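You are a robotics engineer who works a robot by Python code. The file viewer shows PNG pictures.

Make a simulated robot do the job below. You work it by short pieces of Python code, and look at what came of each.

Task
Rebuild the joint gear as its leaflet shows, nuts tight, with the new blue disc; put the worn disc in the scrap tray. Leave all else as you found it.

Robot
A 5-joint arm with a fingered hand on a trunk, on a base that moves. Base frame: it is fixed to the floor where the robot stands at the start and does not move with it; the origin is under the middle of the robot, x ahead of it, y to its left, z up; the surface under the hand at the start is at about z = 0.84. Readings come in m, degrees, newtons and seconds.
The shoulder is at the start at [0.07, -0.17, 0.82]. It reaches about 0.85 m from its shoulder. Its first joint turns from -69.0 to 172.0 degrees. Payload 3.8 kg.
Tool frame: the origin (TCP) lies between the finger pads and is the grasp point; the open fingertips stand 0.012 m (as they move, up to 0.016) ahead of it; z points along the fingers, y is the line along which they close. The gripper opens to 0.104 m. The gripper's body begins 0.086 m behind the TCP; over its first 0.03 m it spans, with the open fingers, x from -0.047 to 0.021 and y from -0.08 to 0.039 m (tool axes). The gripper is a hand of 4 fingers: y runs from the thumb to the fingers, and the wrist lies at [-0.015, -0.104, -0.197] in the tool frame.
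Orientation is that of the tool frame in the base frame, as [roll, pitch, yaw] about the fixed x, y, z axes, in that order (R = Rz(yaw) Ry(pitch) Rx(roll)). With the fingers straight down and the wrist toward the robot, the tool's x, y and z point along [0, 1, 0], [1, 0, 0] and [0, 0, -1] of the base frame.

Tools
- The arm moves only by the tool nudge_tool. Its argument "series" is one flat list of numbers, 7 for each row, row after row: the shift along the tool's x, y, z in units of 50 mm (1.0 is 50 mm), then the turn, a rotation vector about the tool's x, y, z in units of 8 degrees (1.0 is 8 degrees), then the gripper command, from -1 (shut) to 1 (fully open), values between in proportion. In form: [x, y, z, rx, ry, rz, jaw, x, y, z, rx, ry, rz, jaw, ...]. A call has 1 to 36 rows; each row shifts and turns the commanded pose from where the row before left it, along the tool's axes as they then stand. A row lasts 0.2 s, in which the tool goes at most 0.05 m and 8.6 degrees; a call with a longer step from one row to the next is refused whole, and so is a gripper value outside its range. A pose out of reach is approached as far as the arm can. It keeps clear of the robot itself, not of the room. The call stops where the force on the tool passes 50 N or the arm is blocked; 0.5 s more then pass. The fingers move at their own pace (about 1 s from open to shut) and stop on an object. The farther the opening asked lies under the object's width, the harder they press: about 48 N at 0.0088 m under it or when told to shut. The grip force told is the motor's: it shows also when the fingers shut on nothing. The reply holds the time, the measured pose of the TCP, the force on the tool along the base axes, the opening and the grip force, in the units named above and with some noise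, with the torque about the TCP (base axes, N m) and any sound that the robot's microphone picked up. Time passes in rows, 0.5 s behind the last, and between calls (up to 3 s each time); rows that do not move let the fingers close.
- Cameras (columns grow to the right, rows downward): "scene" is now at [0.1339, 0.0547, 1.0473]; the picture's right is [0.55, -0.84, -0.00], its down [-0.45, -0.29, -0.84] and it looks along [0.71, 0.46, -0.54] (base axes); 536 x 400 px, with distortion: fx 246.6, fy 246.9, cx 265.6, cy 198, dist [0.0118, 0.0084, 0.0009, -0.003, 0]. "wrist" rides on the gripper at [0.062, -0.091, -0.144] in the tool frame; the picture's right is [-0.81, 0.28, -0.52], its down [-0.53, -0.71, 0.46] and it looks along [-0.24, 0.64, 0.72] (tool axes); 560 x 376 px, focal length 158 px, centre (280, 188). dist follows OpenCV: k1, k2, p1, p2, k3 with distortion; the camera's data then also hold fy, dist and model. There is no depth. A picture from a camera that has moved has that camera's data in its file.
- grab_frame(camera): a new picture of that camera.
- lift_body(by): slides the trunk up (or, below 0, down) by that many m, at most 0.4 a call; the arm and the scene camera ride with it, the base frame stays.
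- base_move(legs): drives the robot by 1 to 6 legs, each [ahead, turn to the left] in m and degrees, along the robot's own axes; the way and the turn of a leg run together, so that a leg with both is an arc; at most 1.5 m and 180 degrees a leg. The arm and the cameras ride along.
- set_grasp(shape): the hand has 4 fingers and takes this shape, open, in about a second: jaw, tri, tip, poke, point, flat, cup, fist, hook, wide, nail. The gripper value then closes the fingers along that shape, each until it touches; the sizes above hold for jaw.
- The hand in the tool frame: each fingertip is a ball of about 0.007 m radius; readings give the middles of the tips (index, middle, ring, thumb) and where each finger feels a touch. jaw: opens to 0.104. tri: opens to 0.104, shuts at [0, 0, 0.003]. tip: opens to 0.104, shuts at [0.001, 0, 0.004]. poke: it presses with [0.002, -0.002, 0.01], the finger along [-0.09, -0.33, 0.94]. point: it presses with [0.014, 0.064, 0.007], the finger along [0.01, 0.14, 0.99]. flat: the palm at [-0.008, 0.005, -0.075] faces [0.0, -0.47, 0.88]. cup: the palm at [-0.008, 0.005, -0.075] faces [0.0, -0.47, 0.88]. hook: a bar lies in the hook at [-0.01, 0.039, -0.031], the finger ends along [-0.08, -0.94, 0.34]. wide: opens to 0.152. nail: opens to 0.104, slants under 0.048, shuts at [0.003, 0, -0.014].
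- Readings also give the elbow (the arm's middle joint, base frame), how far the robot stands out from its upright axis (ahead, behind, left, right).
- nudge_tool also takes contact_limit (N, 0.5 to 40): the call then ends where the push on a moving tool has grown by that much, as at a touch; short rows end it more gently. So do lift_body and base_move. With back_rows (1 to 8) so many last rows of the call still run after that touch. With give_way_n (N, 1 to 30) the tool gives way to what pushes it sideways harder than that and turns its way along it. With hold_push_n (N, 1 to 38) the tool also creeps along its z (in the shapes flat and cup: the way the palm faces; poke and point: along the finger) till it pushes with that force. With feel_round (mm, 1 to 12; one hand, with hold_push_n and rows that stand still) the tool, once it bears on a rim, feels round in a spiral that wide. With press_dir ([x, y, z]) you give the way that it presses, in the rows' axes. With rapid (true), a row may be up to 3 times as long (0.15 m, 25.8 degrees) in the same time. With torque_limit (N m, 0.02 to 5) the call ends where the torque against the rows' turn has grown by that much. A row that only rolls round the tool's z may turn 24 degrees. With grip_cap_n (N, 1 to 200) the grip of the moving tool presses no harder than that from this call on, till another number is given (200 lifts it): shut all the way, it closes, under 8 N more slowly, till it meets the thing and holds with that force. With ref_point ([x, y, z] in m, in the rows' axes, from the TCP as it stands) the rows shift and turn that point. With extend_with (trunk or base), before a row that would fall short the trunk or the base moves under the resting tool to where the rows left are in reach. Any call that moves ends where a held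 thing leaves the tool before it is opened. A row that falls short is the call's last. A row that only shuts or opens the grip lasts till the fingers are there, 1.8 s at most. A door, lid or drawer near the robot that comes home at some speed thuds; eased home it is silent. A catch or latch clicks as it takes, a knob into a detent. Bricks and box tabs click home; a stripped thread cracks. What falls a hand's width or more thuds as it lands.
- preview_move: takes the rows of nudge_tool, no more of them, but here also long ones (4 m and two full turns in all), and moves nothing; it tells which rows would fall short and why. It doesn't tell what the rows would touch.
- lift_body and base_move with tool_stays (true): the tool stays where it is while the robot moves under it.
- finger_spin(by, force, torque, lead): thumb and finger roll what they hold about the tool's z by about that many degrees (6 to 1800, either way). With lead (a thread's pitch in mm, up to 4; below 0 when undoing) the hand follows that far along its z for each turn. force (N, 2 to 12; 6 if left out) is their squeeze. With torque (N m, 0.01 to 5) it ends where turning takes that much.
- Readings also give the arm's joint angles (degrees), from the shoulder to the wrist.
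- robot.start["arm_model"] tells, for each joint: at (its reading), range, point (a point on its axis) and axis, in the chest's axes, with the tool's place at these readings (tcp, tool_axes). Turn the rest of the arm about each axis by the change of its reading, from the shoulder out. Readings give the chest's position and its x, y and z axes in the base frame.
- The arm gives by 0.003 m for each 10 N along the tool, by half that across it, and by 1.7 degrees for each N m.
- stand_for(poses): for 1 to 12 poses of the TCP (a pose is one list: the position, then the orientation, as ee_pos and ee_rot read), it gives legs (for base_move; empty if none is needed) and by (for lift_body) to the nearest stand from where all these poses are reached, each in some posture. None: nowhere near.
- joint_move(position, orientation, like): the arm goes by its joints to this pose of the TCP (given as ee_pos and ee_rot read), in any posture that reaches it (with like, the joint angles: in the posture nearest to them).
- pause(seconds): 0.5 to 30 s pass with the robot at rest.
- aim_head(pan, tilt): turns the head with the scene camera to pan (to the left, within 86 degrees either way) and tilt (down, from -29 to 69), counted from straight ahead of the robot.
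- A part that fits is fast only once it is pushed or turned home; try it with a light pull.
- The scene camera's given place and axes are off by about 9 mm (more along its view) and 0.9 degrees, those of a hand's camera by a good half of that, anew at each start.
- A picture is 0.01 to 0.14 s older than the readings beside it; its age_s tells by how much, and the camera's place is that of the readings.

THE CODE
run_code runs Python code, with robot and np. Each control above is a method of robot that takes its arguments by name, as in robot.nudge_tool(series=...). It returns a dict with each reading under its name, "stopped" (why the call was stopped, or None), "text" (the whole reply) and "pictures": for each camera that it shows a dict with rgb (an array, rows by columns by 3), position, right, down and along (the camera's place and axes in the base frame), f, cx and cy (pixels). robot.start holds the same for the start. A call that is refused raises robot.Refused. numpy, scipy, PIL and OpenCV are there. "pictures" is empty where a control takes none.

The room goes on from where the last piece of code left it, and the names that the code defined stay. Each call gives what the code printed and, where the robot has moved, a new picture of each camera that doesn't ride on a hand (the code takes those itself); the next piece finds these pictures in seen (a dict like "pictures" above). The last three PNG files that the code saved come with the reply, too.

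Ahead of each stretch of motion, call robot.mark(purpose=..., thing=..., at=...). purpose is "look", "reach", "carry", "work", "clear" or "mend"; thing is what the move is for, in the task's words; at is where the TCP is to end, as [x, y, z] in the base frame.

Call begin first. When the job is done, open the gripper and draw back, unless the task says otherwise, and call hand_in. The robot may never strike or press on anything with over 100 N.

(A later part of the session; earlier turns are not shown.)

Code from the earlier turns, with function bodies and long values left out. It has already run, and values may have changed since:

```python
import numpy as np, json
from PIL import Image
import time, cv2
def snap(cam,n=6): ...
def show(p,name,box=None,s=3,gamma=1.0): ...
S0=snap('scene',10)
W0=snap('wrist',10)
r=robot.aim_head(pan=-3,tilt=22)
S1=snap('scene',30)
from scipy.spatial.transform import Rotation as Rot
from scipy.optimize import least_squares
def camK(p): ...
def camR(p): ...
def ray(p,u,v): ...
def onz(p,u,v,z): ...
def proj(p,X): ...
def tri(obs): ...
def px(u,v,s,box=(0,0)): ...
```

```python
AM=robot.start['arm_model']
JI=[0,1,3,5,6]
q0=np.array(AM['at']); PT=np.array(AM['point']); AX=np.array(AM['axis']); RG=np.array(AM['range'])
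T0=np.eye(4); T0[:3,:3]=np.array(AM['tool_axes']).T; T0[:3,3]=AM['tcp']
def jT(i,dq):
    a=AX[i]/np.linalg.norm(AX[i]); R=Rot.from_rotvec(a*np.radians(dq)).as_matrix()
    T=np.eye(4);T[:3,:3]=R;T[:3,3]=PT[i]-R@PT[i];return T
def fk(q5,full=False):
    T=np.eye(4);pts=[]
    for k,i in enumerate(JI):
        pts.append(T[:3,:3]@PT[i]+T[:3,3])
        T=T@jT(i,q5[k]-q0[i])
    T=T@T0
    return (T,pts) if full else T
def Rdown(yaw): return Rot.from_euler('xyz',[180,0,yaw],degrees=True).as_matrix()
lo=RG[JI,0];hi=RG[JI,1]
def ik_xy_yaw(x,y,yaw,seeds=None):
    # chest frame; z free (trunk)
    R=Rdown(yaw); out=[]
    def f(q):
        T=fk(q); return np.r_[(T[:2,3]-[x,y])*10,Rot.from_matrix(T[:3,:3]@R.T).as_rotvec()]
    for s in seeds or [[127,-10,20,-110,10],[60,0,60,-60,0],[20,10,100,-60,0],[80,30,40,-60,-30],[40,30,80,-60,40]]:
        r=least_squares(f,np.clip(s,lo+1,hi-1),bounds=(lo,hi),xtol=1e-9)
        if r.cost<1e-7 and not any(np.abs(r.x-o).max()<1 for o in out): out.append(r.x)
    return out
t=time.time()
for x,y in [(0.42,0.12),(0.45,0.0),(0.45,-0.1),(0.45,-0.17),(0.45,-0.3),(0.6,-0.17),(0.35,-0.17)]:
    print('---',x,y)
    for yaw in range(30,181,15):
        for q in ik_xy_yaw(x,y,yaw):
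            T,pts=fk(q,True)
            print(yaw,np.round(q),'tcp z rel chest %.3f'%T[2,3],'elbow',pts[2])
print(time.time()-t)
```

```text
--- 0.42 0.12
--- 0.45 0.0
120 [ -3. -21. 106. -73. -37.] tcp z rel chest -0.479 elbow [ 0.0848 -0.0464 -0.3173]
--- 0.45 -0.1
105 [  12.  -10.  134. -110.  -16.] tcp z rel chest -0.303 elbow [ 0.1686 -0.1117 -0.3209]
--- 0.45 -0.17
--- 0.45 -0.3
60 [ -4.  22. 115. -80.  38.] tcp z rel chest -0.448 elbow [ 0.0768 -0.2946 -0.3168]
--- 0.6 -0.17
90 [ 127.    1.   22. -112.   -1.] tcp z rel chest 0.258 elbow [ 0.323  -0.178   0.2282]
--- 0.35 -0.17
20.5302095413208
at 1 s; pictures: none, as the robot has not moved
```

```python
def rodr(a,th):
    K=np.array([[0,-a[2],a[1]],[a[2],0,-a[0]],[-a[1],a[0],0]])
    return np.eye(3)+np.sin(th)*K+(1-np.cos(th))*K@K
AXn=np.array([AX[i]/np.linalg.norm(AX[i]) for i in JI]); PTn=PT[JI]; q05=q0[JI]
def fkJ(q):
    R=np.eye(3);p=np.zeros(3);A=[];P=[]
    for k in range(5):
        A.append(R@AXn[k]);P.append(R@PTn[k]+p)
        Rk=rodr(AXn[k],np.radians(q[k]-q05[k]))
        p=R@(PTn[k]-Rk@PTn[k])+p;R=R@Rk
    pos=R@T0[:3,3]+p;Rt=R@T0[:3,:3]
    A=np.array(A);P=np.array(P)
    return pos,Rt,np.cross(A,pos-P).T,A.T,P
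def ik5(pos,zdir=(0,0,-1),seed=(20,5,100,-80,0),it=40):
    q=np.array(seed,float);zdir=np.array(zdir,float)
    for i in range(it):
        p,R,Jv,Jw,P=fkJ(q)
        z=R[:,2]
        e=np.r_[np.array(pos)-p,0.3*(zdir-z)]
        if np.linalg.norm(e)<1e-6: break
        J=np.vstack([Jv,0.3*np.cross(Jw.T,z).T])
        dq=np.degrees(np.linalg.solve(J.T@J+1e-7*np.eye(5),J.T@e))
        m=np.abs(dq).max()
        if m>20:dq*=20/m
        q=np.clip(q+dq,lo,hi)
    ok=np.linalg.norm(e)<1e-4
    return ok,q,R,P
def yawof(R): return np.degrees(np.arctan2(R[1,0],R[0,0]))
for z in [-0.15,-0.25,-0.35,-0.45]:
    print('z rel',z)
    print('      '+' '.join('%11.2f'%y for y in np.arange(0.1,-0.55,-0.08)))
    for x in np.arange(0.3,0.8,0.06):
        row=[]
        for y in np.arange(0.1,-0.55,-0.08):
            ok,q,R,P=ik5([x,y,z])
            row.append('%4.0f(%4.0f%s)'%(yawof(R),q[3],'!' if min((q-lo).min(),(hi-q).min())<5 else ' ') if ok else '     -     ')
        print('%.2f '%x,' '.join(row))
```

```text
z rel -0.15
             0.10        0.02       -0.06       -0.14       -0.22       -0.30       -0.38       -0.46       -0.54
0.30       -           -           -           -           -           -           -           -           -     
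0.36       -           -           -           -           -           -           -           -           -     
0.42       -           -           -           -           -           -           -           -           -     
0.48       -           -           -           -           -           -           -           -           -     
0.54       -           -           -           -           -           -           -           -        16(-113!)
0.60       -       123(-113!)      -           -           -           -        48(-114!)   37(-109 )   30(-100 )
0.66       -       117(-102 )  105(-106 )   92(-107 )   79(-108 )   66(-106 )   55(-102 )   47( -96 )   43( -85 )
0.72   118( -81!)  112( -89 )  103( -94 )   92( -96 )   81( -96 )   71( -93 )   62( -89 )   57( -79 )      -     
0.78       -           -        99( -74 )   91( -78 )   83( -78 )   76( -73 )      -           -           -     
z rel -0.25
             0.10        0.02       -0.06       -0.14       -0.22       -0.30       -0.38       -0.46       -0.54
0.30       -           -           -           -           -           -           -           -           -     
0.36       -           -           -           -           -           -           -           -           -     
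0.42       -           -           -           -           -           -           -           -           -     
0.48       -           -           -           -           -           -           -           -           -     
0.54       -       130(-110!)  112(-111!)   93(-112!)   75(-112!)   56(-113!)   38(-113!)   22(-111!)   11(-105 )
0.60       -       124(-101!)  109(-103 )   93(-104 )   77(-105 )   61(-104 )   46(-103 )   34( -99 )   26( -92 )
0.66       -       118( -91 )  106( -94 )   93( -96 )   79( -96 )   65( -95 )   53( -92 )   44( -87 )   39( -76 )
0.72   121( -71!)  113( -79 )  103( -83 )   92( -85 )   81( -85 )   70( -83 )   60( -79 )   54( -70 )      -     
0.78       -           -       100( -65 )   92( -69 )   83( -69 )   75( -64 )      -           -           -     
z rel -0.35
             0.10        0.02       -0.06       -0.14       -0.22       -0.30       -0.38       -0.46       -0.54
0.30       -           -           -           -           -           -           -           -           -     
0.36       -           -       118(-103!)      -           -        46(-108!)      -           -           -     
0.42       -           -       115(-102 )   94(-100 )   73(-101 )   50(-105 )   22(-113!)      -           -     
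0.48       -           -       113( -98 )   93( -98 )   74( -98 )   54(-101 )   33(-104 )   11(-107 )   -7(-106 )
0.54       -       127( -93!)  110( -93 )   93( -93 )   76( -94 )   59( -95 )   41( -96 )   25( -96 )   13( -91 )
0.60       -       122( -86!)  108( -87 )   93( -88 )   78( -88 )   63( -88 )   48( -87 )   36( -85 )   27( -78 )
0.66   128( -72!)  117( -77 )  105( -80 )   92( -81 )   79( -81 )   66( -80 )   55( -78 )   45( -73 )   40( -61 )
0.72   119( -53!)  113( -64 )  103( -69 )   92( -71 )   81( -71 )   70( -69 )   61( -64 )   57( -48 )      -     
0.78       -           -           -        92( -48 )   83( -45 )      -           -           -           -     
z rel -0.45
             0.10        0.02       -0.06       -0.14       -0.22       -0.30       -0.38       -0.46       -0.54
0.30       -           -           -        92( -69 )   79( -69 )   65( -68 )   33( -85 )      -           -     
0.36       -           -       109( -76!)   93( -74 )   77( -75 )   60( -77 )   34( -87 )      -           -     
0.42       -           -       109( -78 )   93( -77 )   77( -77 )   59( -79 )   38( -85 )   10( -95 )  -24(-102 )
0.48       -       126( -78!)  109( -77 )   93( -77 )   77( -77 )   61( -78 )   43( -81 )   24( -84 )    6( -84 )
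0.54       -       122( -74!)  107( -74 )   93( -74 )   78( -75 )   63( -75 )   48( -76 )   33( -75 )   22( -71 )
0.60   130( -65!)  119( -68 )  106( -69 )   92( -70 )   79( -70 )   66( -70 )   53( -69 )   41( -66 )   33( -57 )
0.66   124( -52!)  115( -59 )  104( -62 )   92( -63 )   80( -63 )   69( -62 )   58( -59 )   49( -52 )      -     
0.72       -           -       102( -49 )   92( -52 )   82( -51 )   72( -48 )      -           -           -     
0.78       -           -           -           -           -           -           -           -           -
at 1 s; pictures: none, as the robot has not moved
```

```python
import pickle
PICS={'S0':S0,'S1':S1,'W0':W0}
S0['cam']='scene';S1['cam']='scene';W0['cam']='wrist'
CAL={'scene':np.zeros(6),'wrist':np.zeros(6)}
def corr(p,cal=None):
    c=(cal or CAL)[p['cam']]; R=camR(p)
    R2=Rot.from_rotvec(c[3:]).as_matrix()@R
    q=dict(p); q['position']=np.array(p['position'])+R.T@c[:3]; q['right'],q['down'],q['along']=R2
    return q
b0=(260,130);b1=(45,185)
o0=dict(n0=(848,102),n1=(245,210),n2=(1082,452),k=(712,200),t1=(465,250),t2=(345,345),t3=(470,482),t4=(795,552),t6=(950,335),b2=(318,595),b3=(432,752),b4=(735,830),p1=(222,597),p2=(945,880),s0=(130,752),s1=(848,1082))
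o1=dict(n0=(858,96),n1=(187,372),n2=(1020,372),k=(708,234),t1=(527,310),t2=(378,455),t3=(510,570),t4=(845,527),t6=(993,268),b3=(565,825),b4=(878,775),p1=(308,750),p2=(1062,737),s0=(234,968),s1=(1033,958))
rim0=[(168,320),(200,235),(400,148),(580,130),(1000,222),(1200,335),(1267,450)]
rim1=[(121,505),(330,295),(520,205),(700,160),(1050,152),(1190,225),(1210,310)]
fl0=[(85,700),(130,850),(300,1010),(550,1120),(780,1148),(1000,1100),(1150,970),(1175,880)]
fl1=[(180,940),(230,1080),(380,1168),(520,1180),(800,1120),(1050,985),(1230,800),(1287,660)]
def model(v):
    cx,cy,rn,an,zn,zk,rp,ap,zt,zb,rs,as_,rc,zc,rf=v
    P={}
    for i in range(3):
        a=np.radians(an+120*i);P['n%d'%i]=[cx+rn*np.cos(a),cy+rn*np.sin(a),zn];P['p%d'%i]=[cx+rn*np.cos(a),cy+rn*np.sin(a),zb]
    for i in range(7):
        a=np.radians(ap+360/7*i);P['t%d'%i]=[cx+rp*np.cos(a),cy+rp*np.sin(a),zt];P['b%d'%i]=[cx+rp*np.cos(a),cy+rp*np.sin(a),zb]
    for i in range(4):
        a=np.radians(as_+90*i);P['s%d'%i]=[cx+rs*np.cos(a),cy+rs*np.sin(a),0.845]
    P['k']=[cx,cy,zk];return P
def res(x):
    v=x[:15];cal={'scene':x[15:21]};P=model(v);r=[]
    for p,o,s,b,rim,fl in((S0,o0,8,b0,rim0,fl0),(S1,o1,7,b1,rim1,fl1)):
        c=corr(p,cal)
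        for k,(u,w) in o.items(): r+=list((proj(c,P[k])[0]-px(u,w,s,b))/0.5)
        for u,w in rim: r.append((np.linalg.norm(onz(c,*px(u,w,s,b),v[13])[:2]-v[:2])-v[12])/0.001)
        for u,w in fl: r.append((np.linalg.norm(onz(c,*px(u,w,s,b),0.84)[:2]-v[:2])-v[14])/0.001)
    r+=list(x[15:18]/0.006)+list(x[18:21]/0.01)
    return np.array(r)
x0=np.r_[0.41,0.12,0.066,0,0.93,0.94,0.05,10,0.91,0.865,0.08,130,0.078,0.92,0.088,np.zeros(6)]
r=least_squares(res,x0);print(dict(zip('cx,cy,rn,an,zn,zk,rp,ap,zt,zb,rs,as_,rc,zc,rf'.split(','),np.round(r.x[:15],4))),r.x[15:]);print(np.round(r.fun,1))
```

```text
{'cx': np.float64(0.3943), 'cy': np.float64(0.11), 'rn': np.float64(0.0656), 'an': np.float64(-2.1291), 'zn': np.float64(0.9293), 'zk': np.float64(0.9341), 'rp': np.float64(0.0489), 'ap': np.float64(10.6114), 'zt': np.float64(0.9071), 'zb': np.float64(0.862), 'rs': np.float64(0.0804), 'as_': np.float64(132.4236), 'rc': np.float64(0.0759), 'zc': np.float64(0.9145), 'rf': np.float64(0.0853)} [ 0.0018  0.0078 -0.0066  0.0144 -0.0052  0.0102]
[-0.6  0.  -0.6  0.6  0.5 -0.3  0.2  0.8  0.4 -0.1 -0.  -0.2  0.   1.   1.3  1.   2.2  0.   0.3 -1.  -0.3 -0.6 -1.4 -0.9 -1.6  0.1 -2.5  0.4 -0.   0.1  0.2
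 -0.2 -0.2 -0.1 -0.3  2.3 -2.4 -1.  -0.6  1.1 -0.  -0.3  0.7  0.9 -0.1 -0.2  0.8  0.1  0.1 -0.1  0.3  0.3 -0.6 -0.6 -0.7 -0.   1.  -0.9  0.6 -1.2 -0.2 -1.5
 -0.7 -0.3 -0.5  2.1 -1.   1.1 -1.5  1.6  0.3  1.   1.3 -0.7 -0.6 -0.1 -0.7 -0.1 -3.3 -0.5  0.1  3.7  2.2  0.2  0.9  0.6  1.1  0.6 -1.1 -2.7 -2.5  0.2  0.3
  1.3 -1.1  1.4 -0.5  1. ]
at 1 s; pictures: none, as the robot has not moved
```

```python
def take(name,cam,n=8):
    p=snap(cam,n);p['cam']=cam;PICS[name]=p
    pickle.dump(p,open('pic_%s.pkl'%name,'wb'));return p
for k,p in PICS.items(): pickle.dump(p,open('pic_%s.pkl'%k,'wb'))
LOG=[]
def rep(r,extra=False):
    global last
    last=r;LOG.append({k:v for k,v in r.items() if k!='pictures'})
    print('t',r['clock'],'pos',r['ee_pos'],'rot',r['ee_rot'],'F',r['wrist_force'],'M',r['moment'],'gap',r['finger_gap'],'grip',r['grasp_force'],'stopped:',r['stopped'])
    known=('clock','ee_pos','ee_rot','wrist_force','moment','finger_gap','grasp_force','shape','elbow','trunk travel','robot x','stands out','chest axes','head pan','fingertips')
    for l in r['text'].split('\n'):
        if extra or not l.startswith(known): print('   ',l)
    return r
robot.mark(purpose='reach',thing='knob of the joint gear',at=[0.598,-0.043,1.468])
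rep(robot.lift_body(by=0.4))
robot.mark(purpose='look',thing='bench and joint gear',at=[0.598,-0.043,1.468])
rep(robot.aim_head(pan=12,tilt=60),True)
S2=take('S2','scene',12);W2=take('W2','wrist')
show(S2,'a.png',gamma=0.8);show(W2,'b.png',s=2.5)
```

```text
t 6.4 pos [0.5973, -0.0421, 1.4679] rot [179.7, 0.1, 89.9] F [0.1, -0.2, -0.2] M [-0.02, -0.02, 0.0] gap 0.1035 grip 0.2 stopped: None
    joint angles: [127.9, -10.4, 0.0, 18.8, 0.0, -109.6, 10.4]
    chest position: [-0.0003, -0.0006, 1.2183]
t 7.8 pos [0.5961, -0.0442, 1.468] rot [179.7, 0.1, 89.9] F [0.0, 0.6, -0.1] M [0.0, -0.01, 0.03] gap 0.1035 grip 0.1 stopped: None
    clock: 7.8
    ee_pos: [0.5961, -0.0442, 1.468]
    ee_rot: [179.7, 0.1, 89.9]
    wrist_force: [0.0, 0.6, -0.1]
    moment: [0.0, -0.01, 0.03]
    finger_gap: 0.1035
    grasp_force: 0.1
    shape: jaw
    fingertips: [[0.0067, 0.0577, 0.0026], [-0.0113, 0.0587, 0.0038], [-0.028, 0.0586, -0.0003], [-0.0003, -0.059, 0.0025]]
    joint angles: [127.9, -10.4, 0.0, 18.8, 0.0, -109.6, 10.4]
    elbow: [0.314, -0.1091, 1.4475]
    trunk travel left (down, up): [-0.673, 0.267]
    robot x, y, heading: [-0.0008, 0.0019, 0.1]
    stands out: [0.673, 0.272, 0.309, 0.309]
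    chest position: [-0.0005, 0.0006, 1.2186]
    chest axes: [[1.0, 0.0, 0.0], [0.0, 1.0, 0.0001], [0.0, -0.0001, 1.0]]
    head pan, tilt: [12.1, 60.0]
at 8 s; pictures: scene, a.png, b.png
```

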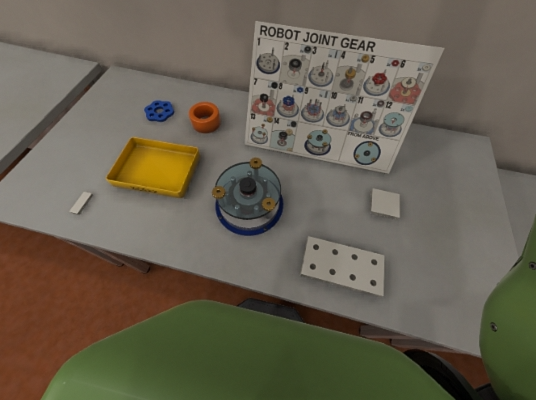

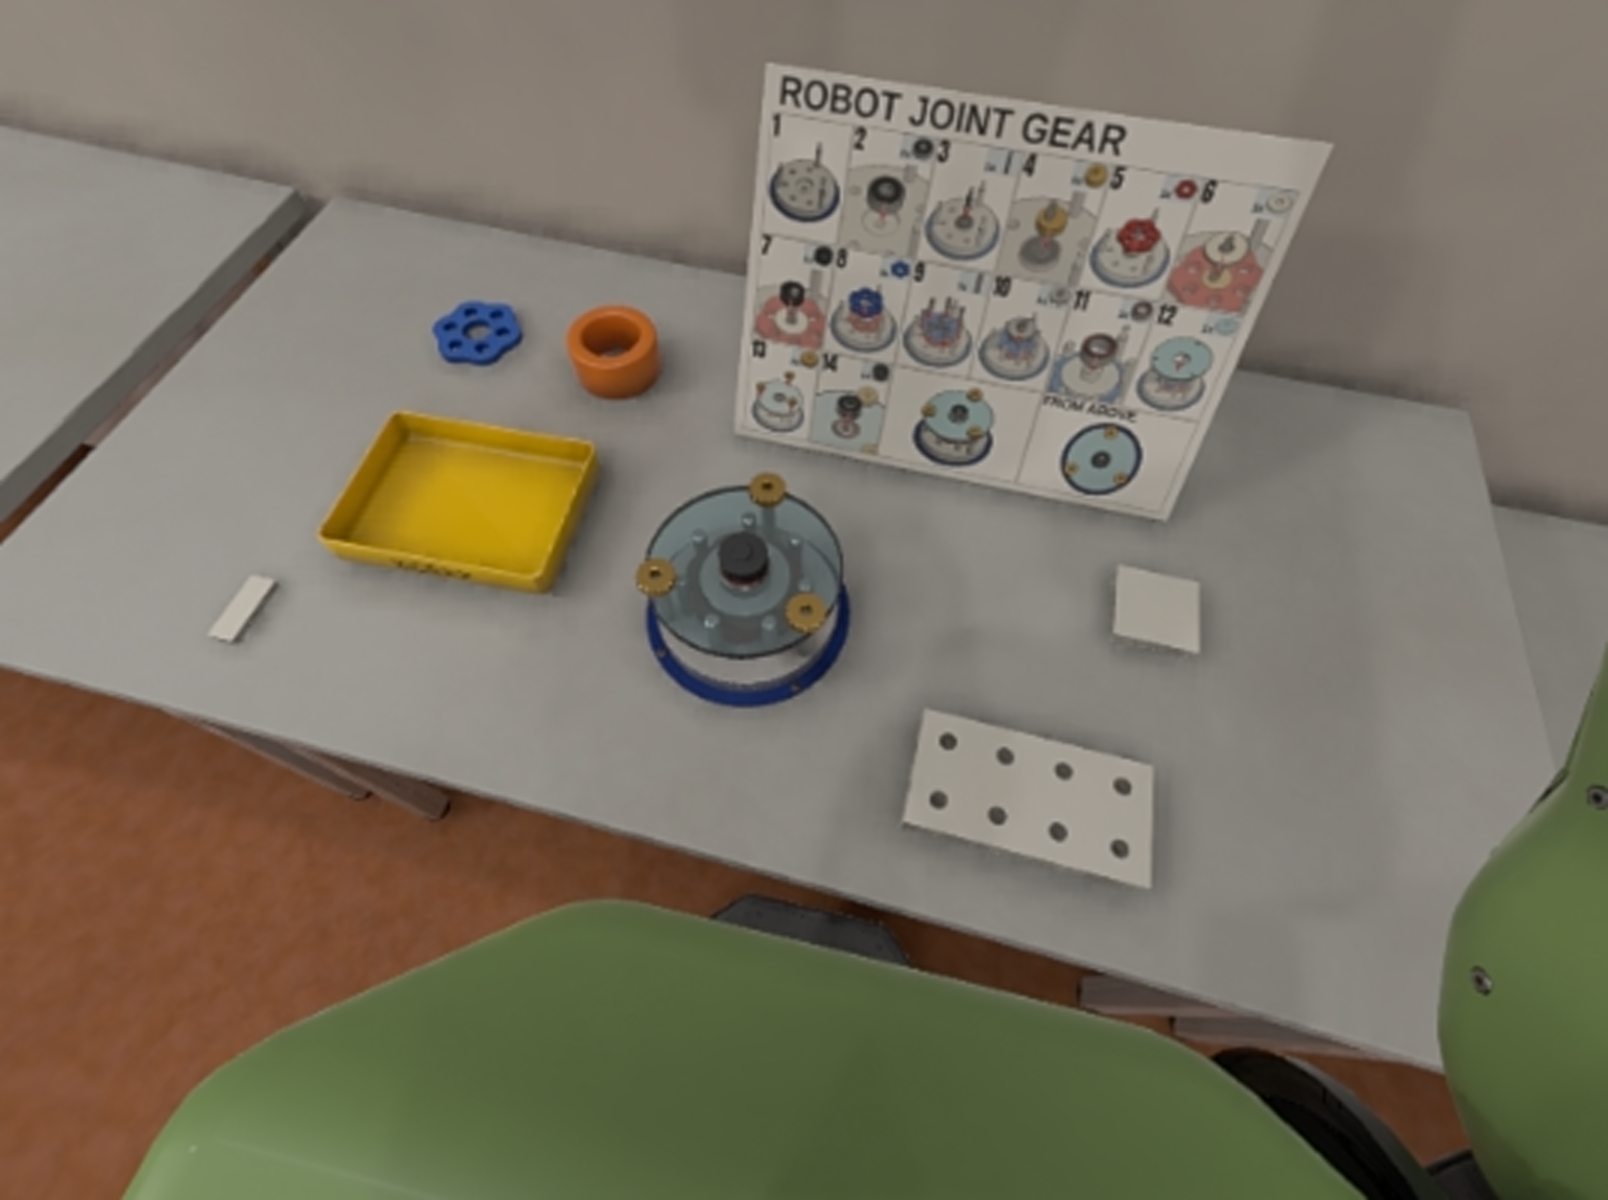

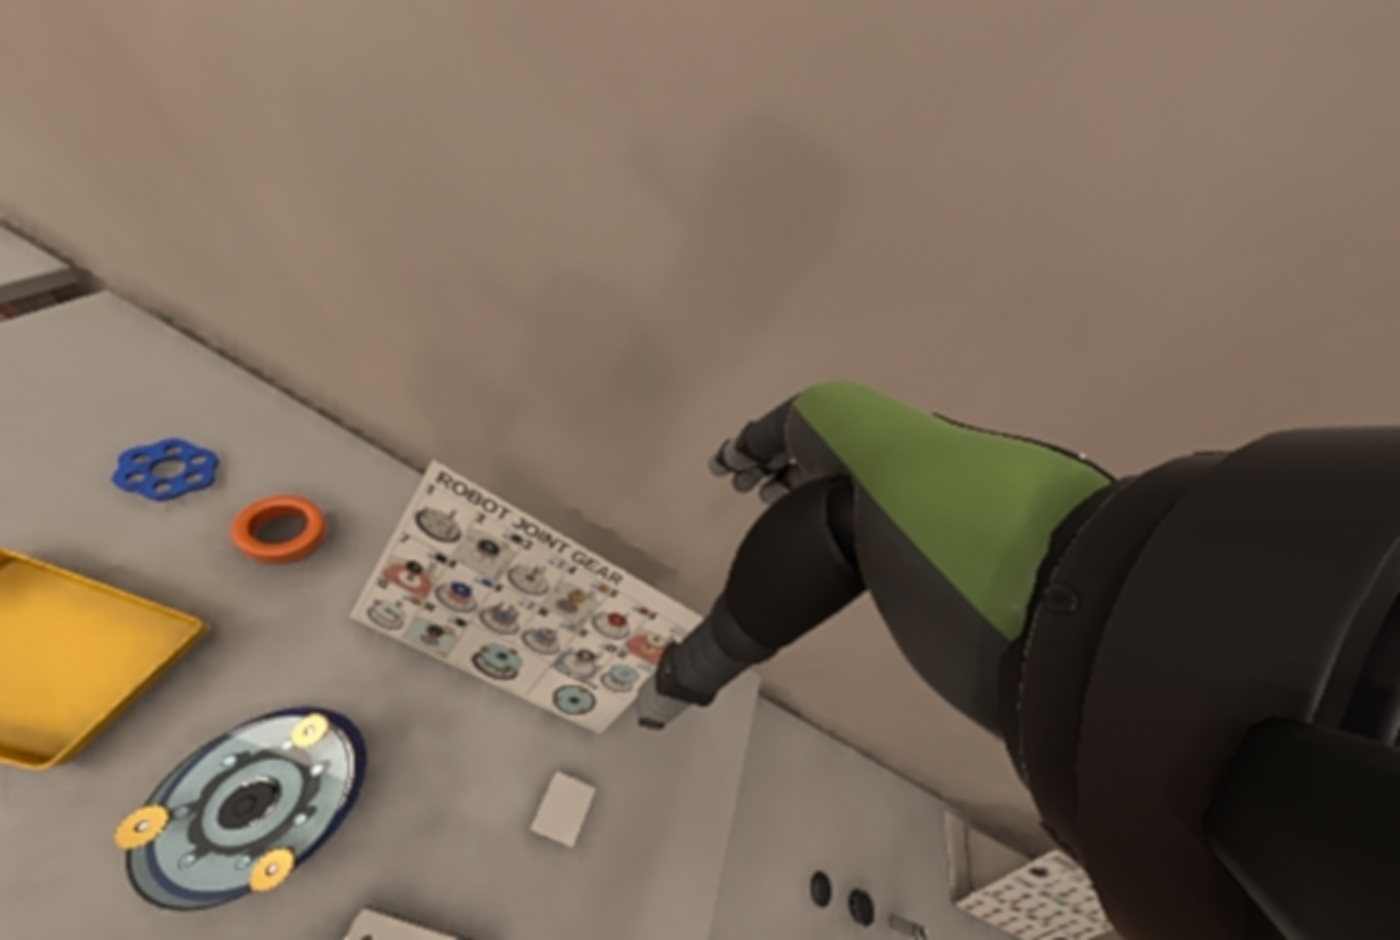

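```python
S2=take('S2','scene',30);W2=take('W2','wrist',30)
for i in range(4):
    print(robot.grab_frame(camera='wrist')['pictures']['wrist']['position'],robot.grab_frame(camera='scene')['pictures']['scene']['position'])
show(S2,'a.png',box=(240,15,450,180),s=7,gamma=0.8)
show(S2,'b.png',box=(200,150,410,300),s=7,gamma=0.8)
show(W2,'c.png',box=(30,165,250,376),s=6,gamma=0.9)
```

```text
[0.5058 0.019  1.6117] [0.1215 0.0152 1.4029]
[0.5058 0.019  1.6117] [0.1215 0.0152 1.4029]
[0.5058 0.019  1.6117] [0.1215 0.0152 1.4029]
[0.5058 0.019  1.6117] [0.1215 0.0152 1.4029]
at 8 s; pictures: a.png, b.png, c.png
```

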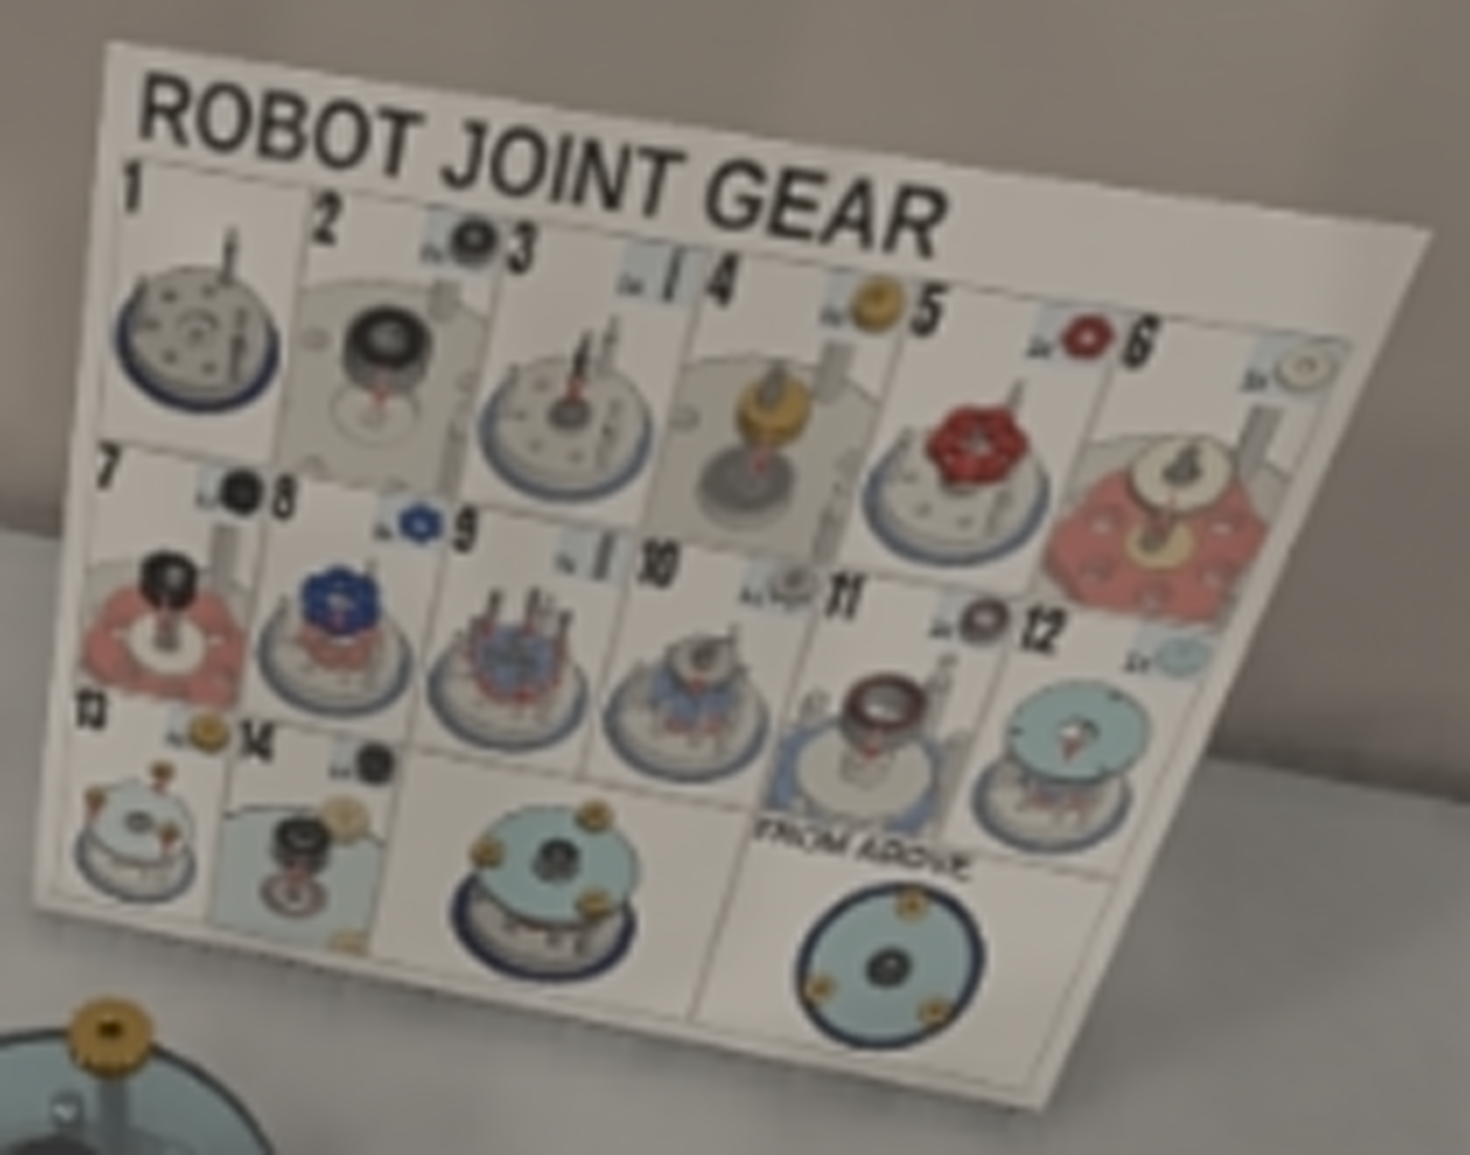

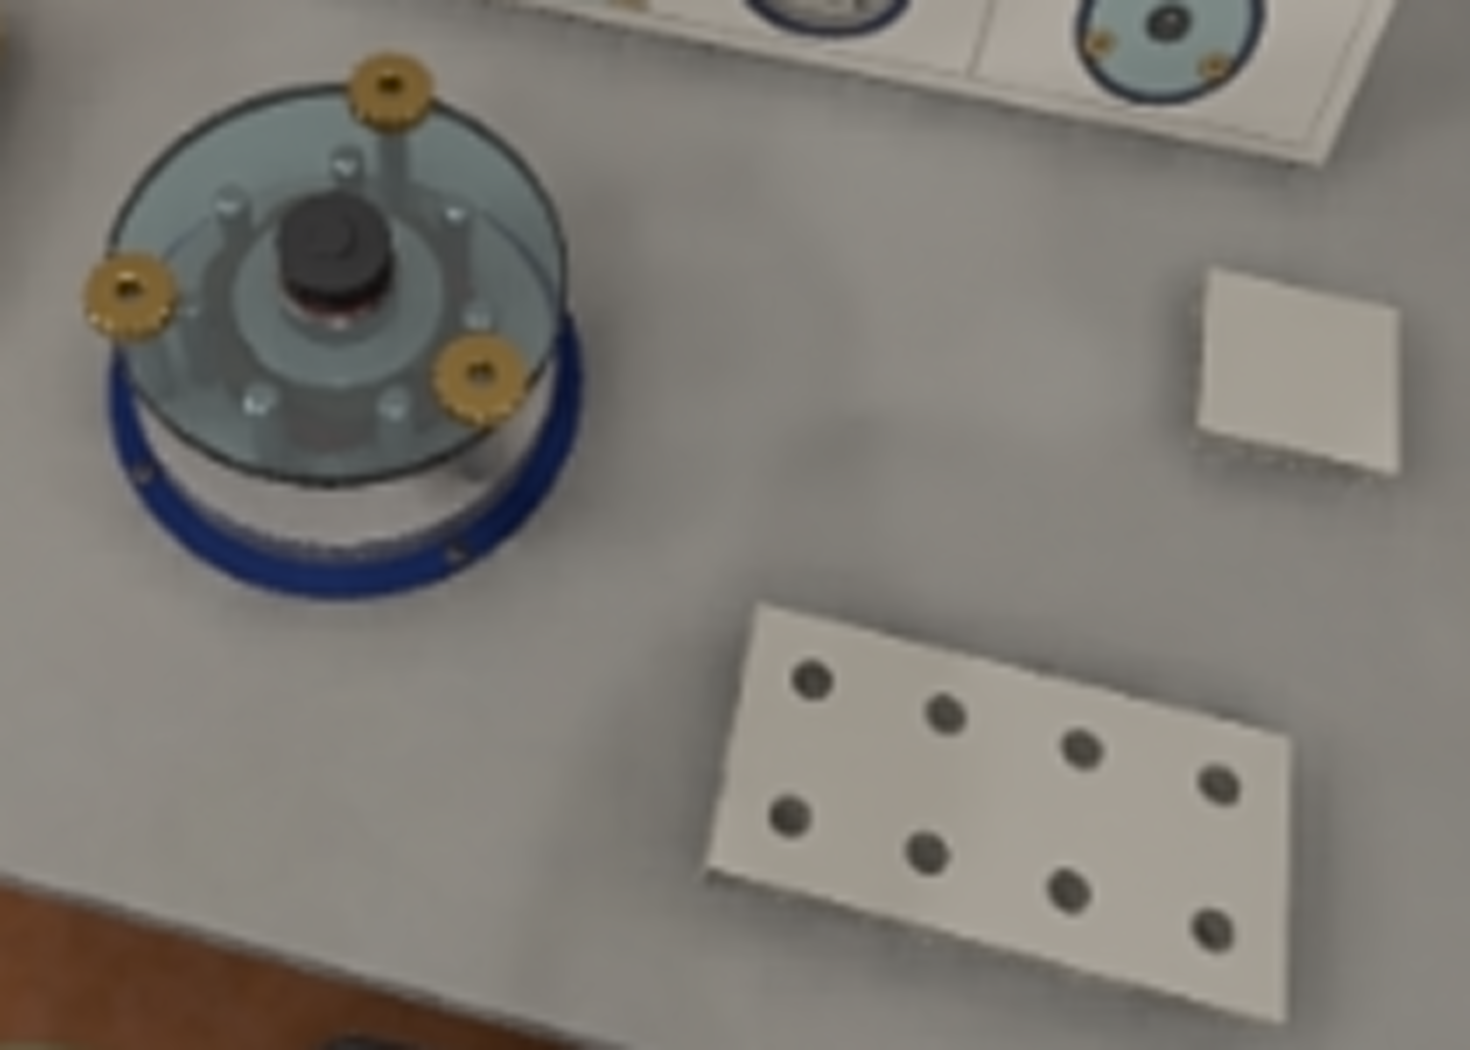

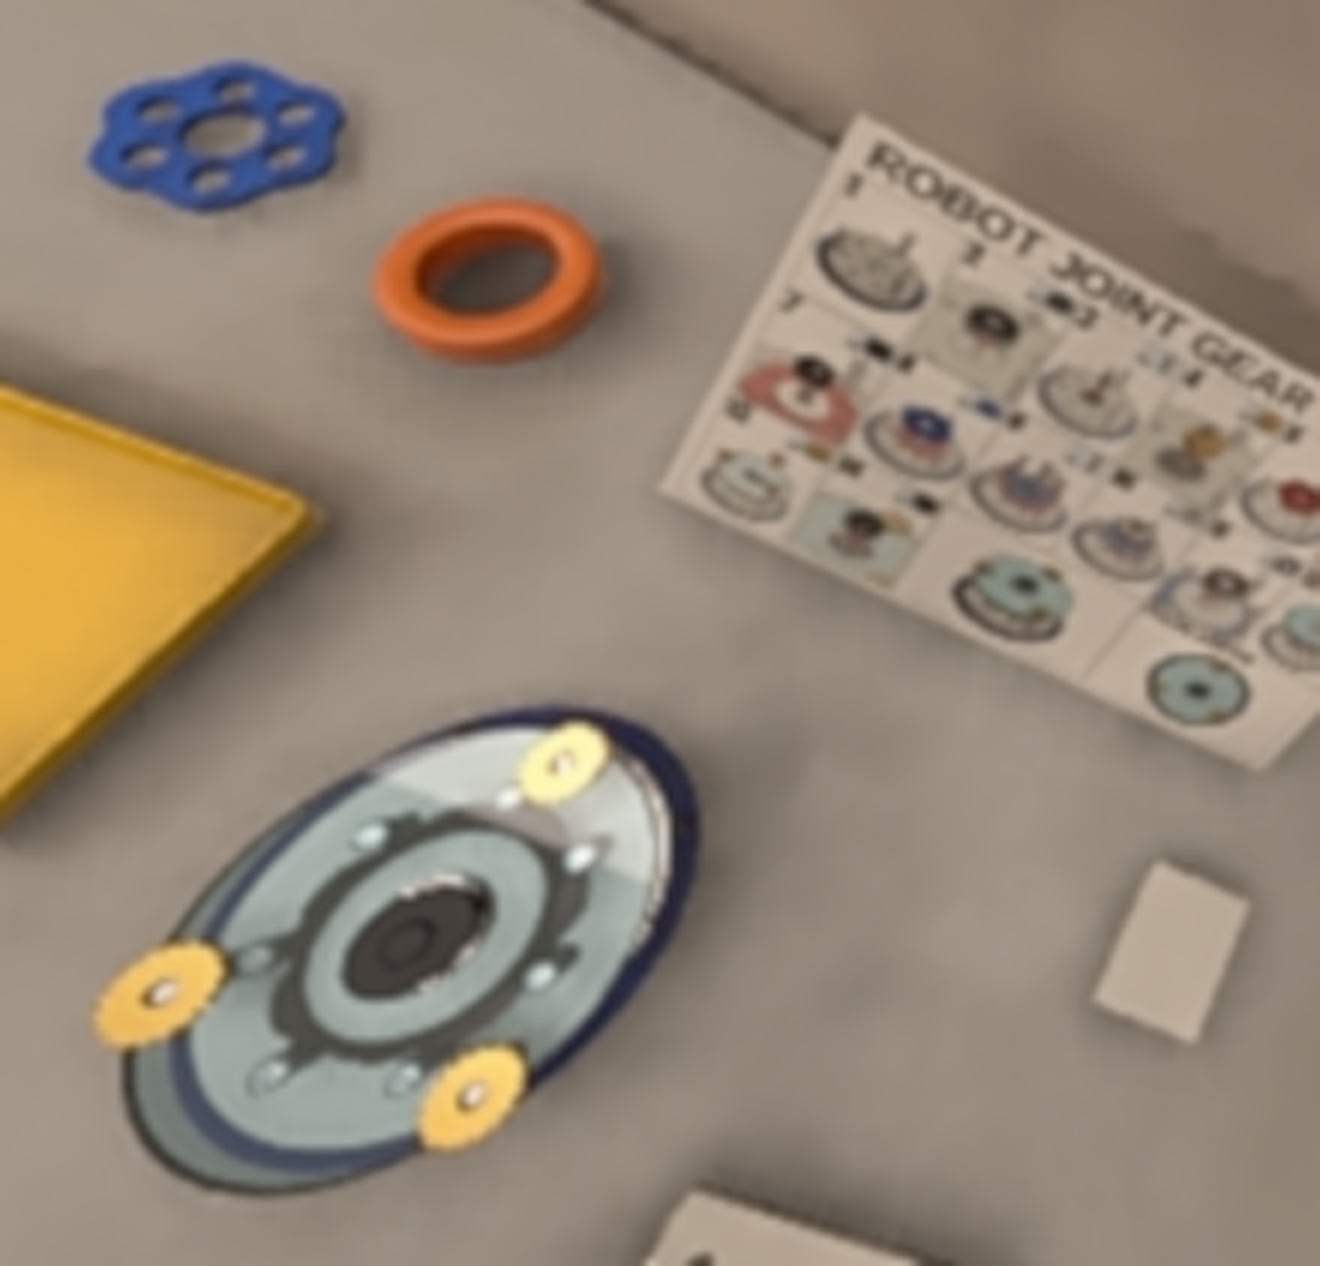

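```python
OBS={}
def add(pic,d,s,b=(0,0),w=0.5):
    for k,(u,v) in d.items(): OBS.setdefault(pic,{})[k]=(*px(u,v,s,b),w)
add('S0',o0,8,b0);add('S1',o1,7,b1)
for k in ('b2','b3','b4','p1','p2'):
    for pn in ('S0','S1'):
        if k in OBS[pn]: OBS[pn][k]=(*OBS[pn][k][:2],1.2)
add('S2',dict(n0=(390,85),n1=(129,289),n2=(481,372),k=(328,232),t0=(346,160),t1=(230,200),t3=(258,398),t4=(393,403),t5=(478,315),t6=(455,212),s0=(143,472),s1=(456,552),
 h1=(811,679),h2=(944,713),h3=(789,816),h4=(927,853),rA=(758,601),bA=(1209,266),bB=(1400,309),bC=(1399,474),bD=(1197,427)),7,(200,150))
add('S2',dict(lTL=(107,41),lBR=(1043,1110),lBL=(33,905),lFA=(888,968)),7,(240,15))
add('S2',dict(blue=(477,329),org=(612,334)),3)
add('W2',dict(n0=(563,764),n1=(160,994),n2=(472,1096),k=(405,943),t0=(510,797),t1=(371,836),t2=(257,960),t3=(271,1078),t4=(403,1080),t5=(540,975),t6=(581,857),bA=(1160,860),bB=(1250,902),bC=(1195,1044),bD=(1093,998),rA=(695,1190),lTL=(861,112),lBL=(659,490),lBR=(1258,770),lFA=(1198,690),blue=(223,128),org=(489,272)),6,(30,165))
add('S1',dict(rA=(877,930),h1=(950,984),h2=(1085,984),h3=(987,1137),h4=(1150,1137),bA=(1087,690),lTL=(497,217),lFA=(997,580),org=(287,558),blue=(62,598)),3,w=0.8)
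add('S0',dict(org=(875,361),blue=(724,368)),3,w=0.8)
add('W0',dict(lTL=(373,58),lBL=(232,405),lBR=(596,594),bA=(552,654),bB=(603,675),org=(100,243)),2,w=0.8)
add('W0',dict(n0=(350,408),t0=(160,522),t6=(420,708),s2=(828,555)),7,(0,240),w=0.8)
EDG={'S0':dict(rim=[px(u,v,8,b0) for u,v in rim0],fl=[px(u,v,8,b0) for u,v in fl0]),'S1':dict(rim=[px(u,v,7,b1) for u,v in rim1],fl=[px(u,v,7,b1) for u,v in fl1])}
FREE=['h1','h2','h3','h4','rA','bA','bB','bC','bD','lTL','lBR','lBL','lFA','blue','org']
F0=np.array([tri([(PICS[pn],*o[k][:2]) for pn,o in OBS.items() if k in o])[0] for k in FREE])
PN=list(OBS)
def model2(v):
    P=model(v[:15])
    for i in range(4):P['s%d'%i][2]=v[15]+0.005
    return P
def res(x,pr=False):
    v=x[:16];cal={'scene':x[16:22],'wrist':x[22:28]};P=model2(v);r=[]
    F=x[28:28+3*len(FREE)].reshape(-1,3);P.update(dict(zip(FREE,F)))
    D=x[28+3*len(FREE):].reshape(-1,3)
    for i,pn in enumerate(PN):
        c=corr(PICS[pn],cal);c['position']=c['position']+D[i];o=OBS[pn]
        ks=list(o);e=(proj(c,[P[k] for k in ks])-np.array([o[k][:2] for k in ks]))
        if pr: print(pn,{k:tuple(np.round(a,1).tolist()) for k,a in zip(ks,e)})
        r+=list((e/np.array([o[k][2] for k in ks])[:,None]).ravel())
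        if pn in EDG:
            for u,w in EDG[pn]['rim']: r.append((np.linalg.norm(onz(c,u,w,v[13])[:2]-v[:2])-v[12])/0.0015)
            for u,w in EDG[pn]['fl']: r.append((np.linalg.norm(onz(c,u,w,v[15])[:2]-v[:2])-v[14])/0.0015)
    r+=list(x[16:19]/0.006)+list(x[19:22]/0.01)+list(x[22:25]/0.0035)+list(x[25:28]/0.006)+list(D.ravel()/0.0007)+[(v[15]-0.84)/0.006]
    return np.array(r)
x0=np.r_[r.x[:15] if hasattr(r,'x') else 0,0.84,np.zeros(12),F0.ravel(),np.zeros(3*len(PN))]
rr=least_squares(res,x0,loss='soft_l1',x_scale=0.01)
names='cx,cy,rn,an,zn,zk,rp,ap,zt,zb,rs,as_,rc,zc,rf,ztab'.split(',')
cov=np.linalg.inv(rr.jac.T@rr.jac);sd=np.sqrt(np.diag(cov))
for n,a,s in zip(names,rr.x,sd):print(n,round(a,4),round(s,4),end=' | ')
print();print(rr.x[16:22],sd[16:22]);print(rr.x[22:28],sd[22:28])
for k,f in zip(FREE,rr.x[28:].reshape(-1,3)):print(k,f)
print(rr.x[28+3*len(FREE):].reshape(-1,3))
_=res(rr.x,True)
```

```text
cx 0.4021 0.0016 | cy 0.1123 0.0021 | rn 0.0671 0.0003 | an -2.5095 0.2827 | zn 0.9295 0.0022 | zk 0.9346 0.0022 | rp 0.0498 0.0003 | ap 10.5439 0.2869 | zt 0.9068 0.0022 | zb 0.8605 0.0023 | rs 0.0821 0.0004 | as_ 132.4599 0.3237 | rc 0.0775 0.0008 | zc 0.9143 0.0021 | rf 0.0874 0.0006 | ztab 0.838 0.0023 | 
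[ 0.0008  0.0042 -0.0062  0.0139 -0.0095  0.0113] [0.002  0.0024 0.0015 0.0029 0.0025 0.0026]
[-0.002  -0.0026 -0.0018 -0.0031 -0.0067  0.0027] [0.0023 0.0023 0.002  0.0025 0.0028 0.0029]
h1 [ 0.3183 -0.0686  0.8541]
h2 [ 0.3163 -0.1128  0.8543]
h3 [ 0.272  -0.067   0.8541]
h4 [ 0.2701 -0.1109  0.8542]
rA [ 0.3407 -0.0481  0.8546]
bA [ 0.5142 -0.1997  0.8492]
bB [ 0.512  -0.2689  0.8494]
bC [ 0.4407 -0.2651  0.8511]
bD [ 0.4452 -0.1954  0.8484]
lTL [0.7418 0.1711 1.1014]
lBR [ 0.5792 -0.2454  0.843 ]
lBL [0.5923 0.175  0.8412]
lFA [ 0.6028 -0.1698  0.8818]
blue [0.6651 0.4761 0.8478]
org [0.6485 0.3129 0.8853]
[[-0.0002 -0.0002 -0.0004]
 [ 0.0001  0.0002  0.0003]
 [ 0.0001 -0.0001  0.    ]
 [ 0.     -0.0003 -0.0001]
 [-0.      0.0004  0.0001]]
S0 {'n0': (-0.2, 0.1), 'n1': (-0.3, 0.0), 'n2': (-0.1, -0.1), 'k': (0.1, 0.2), 't1': (0.2, -0.1), 't2': (0.1, -0.2), 't3': (0.1, 0.3), 't4': (0.5, 0.3), 't6': (0.8, 0.1), 'b2': (0.1, -0.5), 'b3': (-0.2, -0.4), 'b4': (-1.0, -0.5), 'p1': (-1.0, -0.1), 'p2': (-1.7, 0.4), 's0': (-0.1, 0.1), 's1': (-0.1, -0.1), 'org': (0.4, -0.2), 'blue': (0.1, -0.1)}
S1 {'n0': (0.3, 0.1), 'n1': (0.0, -0.0), 'n2': (0.2, -0.1), 'k': (-0.1, -0.4), 't1': (0.1, 0.6), 't2': (-0.2, 0.3), 't3': (-0.3, -0.2), 't4': (-0.6, -0.4), 't6': (-0.2, -0.1), 'b3': (1.3, -0.4), 'b4': (0.6, -0.7), 'p1': (0.7, 0.1), 'p2': (0.4, 1.0), 's0': (-0.2, 0.0), 's1': (0.1, -0.2), 'rA': (0.0, -0.2), 'h1': (-0.0, -0.0), 'h2': (-0.1, -0.0), 'h3': (-0.0, -0.0), 'h4': (0.0, 0.0), 'bA': (0.2, -0.8), 'lTL': (0.0, 0.6), 'lFA': (0.2, 0.0), 'org': (-0.2, -0.5), 'blue': (1.0, 0.6)}
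S2 {'n0': (0.0, 0.1), 'n1': (-0.1, 0.1), 'n2': (-0.2, 0.3), 'k': (0.6, 0.6), 't0': (0.0, -0.1), 't1': (0.0, -0.0), 't3': (0.4, -0.2), 't4': (0.1, -0.2), 't5': (0.2, -0.1), 't6': (0.0, -0.6), 's0': (-0.1, -0.2), 's1': (0.0, -0.3), 'h1': (0.0, 0.0), 'h2': (0.1, 0.1), 'h3': (0.0, 0.0), 'h4': (-0.0, -0.0), 'rA': (0.1, 0.3), 'bA': (0.3, 0.5), 'bB': (-0.2, 0.0), 'bC': (-0.0, -0.0), 'bD': (-0.0, -0.0), 'lTL': (-0.0, 0.0), 'lBR': (-0.1, -0.1), 'lBL': (-0.1, -0.1), 'lFA': (-0.1, -0.1), 'blue': (-0.2, -0.5), 'org': (-0.5, 0.6)}
W2 {'n0': (-0.1, 0.0), 'n1': (-0.2, -0.0), 'n2': (-0.0, 0.2), 'k': (0.3, 0.2), 't0': (-0.1, 0.1), 't1': (-0.1, 0.1), 't2': (-0.0, -0.2), 't3': (-0.1, -0.6), 't4': (0.5, -0.4), 't5': (0.3, 0.2), 't6': (-0.0, 0.1), 'bA': (-0.2, 0.1), 'bB': (0.2, -0.2), 'bC': (0.0, 0.0), 'bD': (0.0, 0.0), 'rA': (-0.2, -0.2), 'lTL': (0.0, 0.2), 'lBL': (0.3, -0.2), 'lBR': (0.6, 0.2), 'lFA': (0.0, 0.0), 'blue': (-0.3, 0.2), 'org': (-0.4, 0.2)}
W0 {'lTL': (0.2, -0.4), 'lBL': (-0.3, 0.5), 'lBR': (-0.4, 0.1), 'bA': (-0.6, -1.0), 'bB': (0.2, 0.3), 'org': (1.1, -0.1), 'n0': (-1.1, 0.0), 't0': (1.9, -0.7), 't6': (-0.5, 0.2), 's2': (-0.1, 0.6)}
at 8 s; pictures: none, as the robot has not moved
```

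```python
CAL={'scene':rr.x[16:22].copy(),'wrist':rr.x[22:28].copy()}
G=rr.x[:2].copy()
def Rz(d):
    a=np.radians(d);return np.array([[np.cos(a),-np.sin(a),0],[np.sin(a),np.cos(a),0],[0,0,1]])
def ikw(X,stand,zc,seed=(20,5,100,-80,0),zdir=(0,0,-1)):
    bx,by,h=stand
    ok,q,R,P=ik5(Rz(-h)@(np.array(X)-[bx,by,zc]),zdir=Rz(-h)@np.array(zdir,float),seed=seed)
    return ok,q,Rz(h)@R
pts=dict(knob=(0.402,0.112,0.925),knobU=(0.402,0.112,1.0),disc=(0.402,0.112,0.88),n0=(0.469,0.109,0.925),n1=(0.371,0.172,0.925),n1U=(0.371,0.172,0.97),n2=(0.366,0.056,0.925),n2U=(0.366,0.056,0.97),rest=(0.478,-0.232,0.85),restU=(0.478,-0.232,0.92),park=(0.5,-0.05,0.85),park2=(0.42,-0.05,0.85),park2U=(0.42,-0.05,0.97))
best=[]
for zc in (1.22,1.27,1.32):
  for h in (15,20,25,30):
    for gx in (0.54,0.58,0.62):
      for gy in (-0.04,-0.07,-0.10,-0.13):
        b=np.r_[G,0]-Rz(h)@[gx,gy,0];m=99
        for k,X in pts.items():
            ok,q,R=ikw(X,(b[0],b[1],h),zc)
            m=min(m,min((q-lo).min(),(hi-q).min()) if ok else -1)
            if m<0:break
        if m>0:best.append((round(m,1),zc,h,gx,gy,np.round(b[:2],3),round(yawof(ikw(pts['disc'],(b[0],b[1],h),zc)[2])-90)))
for b in sorted(best,key=lambda a:-a[0])[:25]:print(b)
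```

```text
(np.float64(13.2), 1.32, 30, 0.62, -0.13, array([-0.2  , -0.085]), 34)
(np.float64(13.1), 1.32, 25, 0.62, -0.13, array([-0.215, -0.032]), 29)
(np.float64(13.0), 1.32, 20, 0.62, -0.13, array([-0.225,  0.022]), 24)
(np.float64(12.9), 1.32, 15, 0.62, -0.13, array([-0.23 ,  0.077]), 19)
(np.float64(12.7), 1.27, 25, 0.62, -0.13, array([-0.215, -0.032]), 29)
(np.float64(12.6), 1.27, 15, 0.62, -0.13, array([-0.23 ,  0.077]), 19)
(np.float64(12.6), 1.27, 20, 0.62, -0.13, array([-0.225,  0.022]), 24)
(np.float64(12.6), 1.27, 30, 0.62, -0.13, array([-0.2  , -0.085]), 34)
(np.float64(12.2), 1.32, 30, 0.58, -0.13, array([-0.165, -0.065]), 34)
(np.float64(12.0), 1.32, 25, 0.58, -0.13, array([-0.179, -0.015]), 29)
(np.float64(11.9), 1.32, 20, 0.58, -0.13, array([-0.187,  0.036]), 24)
(np.float64(11.8), 1.32, 15, 0.58, -0.13, array([-0.192,  0.088]), 19)
(np.float64(11.0), 1.27, 15, 0.58, -0.13, array([-0.192,  0.088]), 20)
(np.float64(10.7), 1.27, 20, 0.58, -0.13, array([-0.187,  0.036]), 25)
(np.float64(10.7), 1.32, 25, 0.54, -0.13, array([-0.142,  0.002]), 29)
(np.float64(10.6), 1.32, 20, 0.54, -0.13, array([-0.15,  0.05]), 24)
(np.float64(10.5), 1.32, 15, 0.54, -0.13, array([-0.153,  0.098]), 19)
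(np.float64(10.2), 1.32, 30, 0.62, -0.1, array([-0.185, -0.111]), 39)
(np.float64(10.0), 1.32, 25, 0.62, -0.1, array([-0.202, -0.059]), 34)
(np.float64(9.9), 1.32, 20, 0.62, -0.1, array([-0.215, -0.006]), 29)
(np.float64(9.8), 1.27, 30, 0.62, -0.1, array([-0.185, -0.111]), 39)
(np.float64(9.8), 1.32, 15, 0.62, -0.1, array([-0.223,  0.048]), 24)
(np.float64(9.6), 1.27, 25, 0.62, -0.1, array([-0.202, -0.059]), 34)
(np.float64(9.5), 1.27, 25, 0.58, -0.13, array([-0.179, -0.015]), 30)
(np.float64(9.4), 1.27, 20, 0.62, -0.1, array([-0.215, -0.006]), 29)
at 8 s; pictures: none, as the robot has not moved
```

```python
ST=(-0.21,0.02,20)
for zc in (1.22,1.27):
    poses=[]
    for k,X in pts.items():
        ok,q,R=ikw(X,ST,zc);print(zc,k,ok,np.round(q),round(yawof(R)-90))
c2=corr(PICS['S2'])
for n,(u,v) in dict(e1=(0,665),e2=(700,835),e3=(1440,1072),back1=(330,198),back2=(1468,410)).items(): print(n,onz(c2,*px(u,v,3),0.838))
for n,(u,v) in dict(t1=(397,412),t2=(598,441),t3=(543,580),t4=(319,535)).items(): print(n,onz(c2,*px(u,v,3),0.873))
poses=[list(X)+[180,0,float(yawof(ikw(X,ST,1.27)[2]))] for X in pts.values()]
try:
    r=robot.stand_for(poses=poses[:12]);print(r['text'])
except Exception as e: print(e)
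```

```text
1.22 knob True [ 32.  -4. 101. -96.  -5.] 26
1.22 knobU True [  41.   -4.  103. -107.   -5.] 26
1.22 disc True [ 28.  -4.  97. -89.  -5.] 26
1.22 n0 True [ 41.  -1.  84. -88.  -1.] 21
1.22 n1 True [ 32. -12.  99. -97. -16.] 39
1.22 n1U True [  37.  -12.  101. -103.  -16.] 40
1.22 n2 True [  25.    1.  114. -102.    2.] 18
1.22 n2U True [  31.    1.  116. -110.    2.] 18
1.22 rest True [ 26.  32.  82. -88.  53.] -42
1.22 restU True [ 32.  34.  87. -99.  52.] -45
1.22 park True [ 33.  15.  81. -79.  21.] -6
1.22 park2 True [ 20.  15. 102. -88.  24.] -5
1.22 park2U True [  33.   16.  110. -109.   23.] -8
1.27 knob True [ 28.  -4.  97. -88.  -5.] 26
1.27 knobU True [  35.   -4.  102. -100.   -5.] 26
1.27 disc True [ 25.  -3.  92. -80.  -5.] 26
1.27 n0 True [ 37.  -1.  80. -80.  -1.] 21
1.27 n1 True [ 28. -11.  96. -88. -17.] 39
1.27 n1U True [ 32. -12.  99. -96. -16.] 39
1.27 n2 True [ 20.   1. 110. -93.   2.] 18
1.27 n2U True [  25.    1.  114. -102.    2.] 18
1.27 rest True [ 23.  31.  77. -78.  51.] -38
1.27 restU True [ 28.  33.  84. -91.  53.] -43
1.27 park True [ 30.  14.  74. -70.  21.] -4
1.27 park2 True [ 17.  14.  96. -79.  23.] -3
1.27 park2U True [  27.   16.  108. -101.   24.] -7
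e1 [0.2238 0.6812 0.838 ]
e2 [0.2121 0.1004 0.838 ]
e3 [ 0.1764 -0.4068  0.838 ]
back1 [0.8413 0.7448 0.838 ]
back2 [ 0.7937 -0.5533  0.838 ]
t1 [0.5171 0.479  0.873 ]
t2 [0.5266 0.2853 0.873 ]
t3 [0.3751 0.2784 0.873 ]
t4 [0.3752 0.4772 0.873 ]
legs: None
by: None
at 8 s; pictures: scene
```

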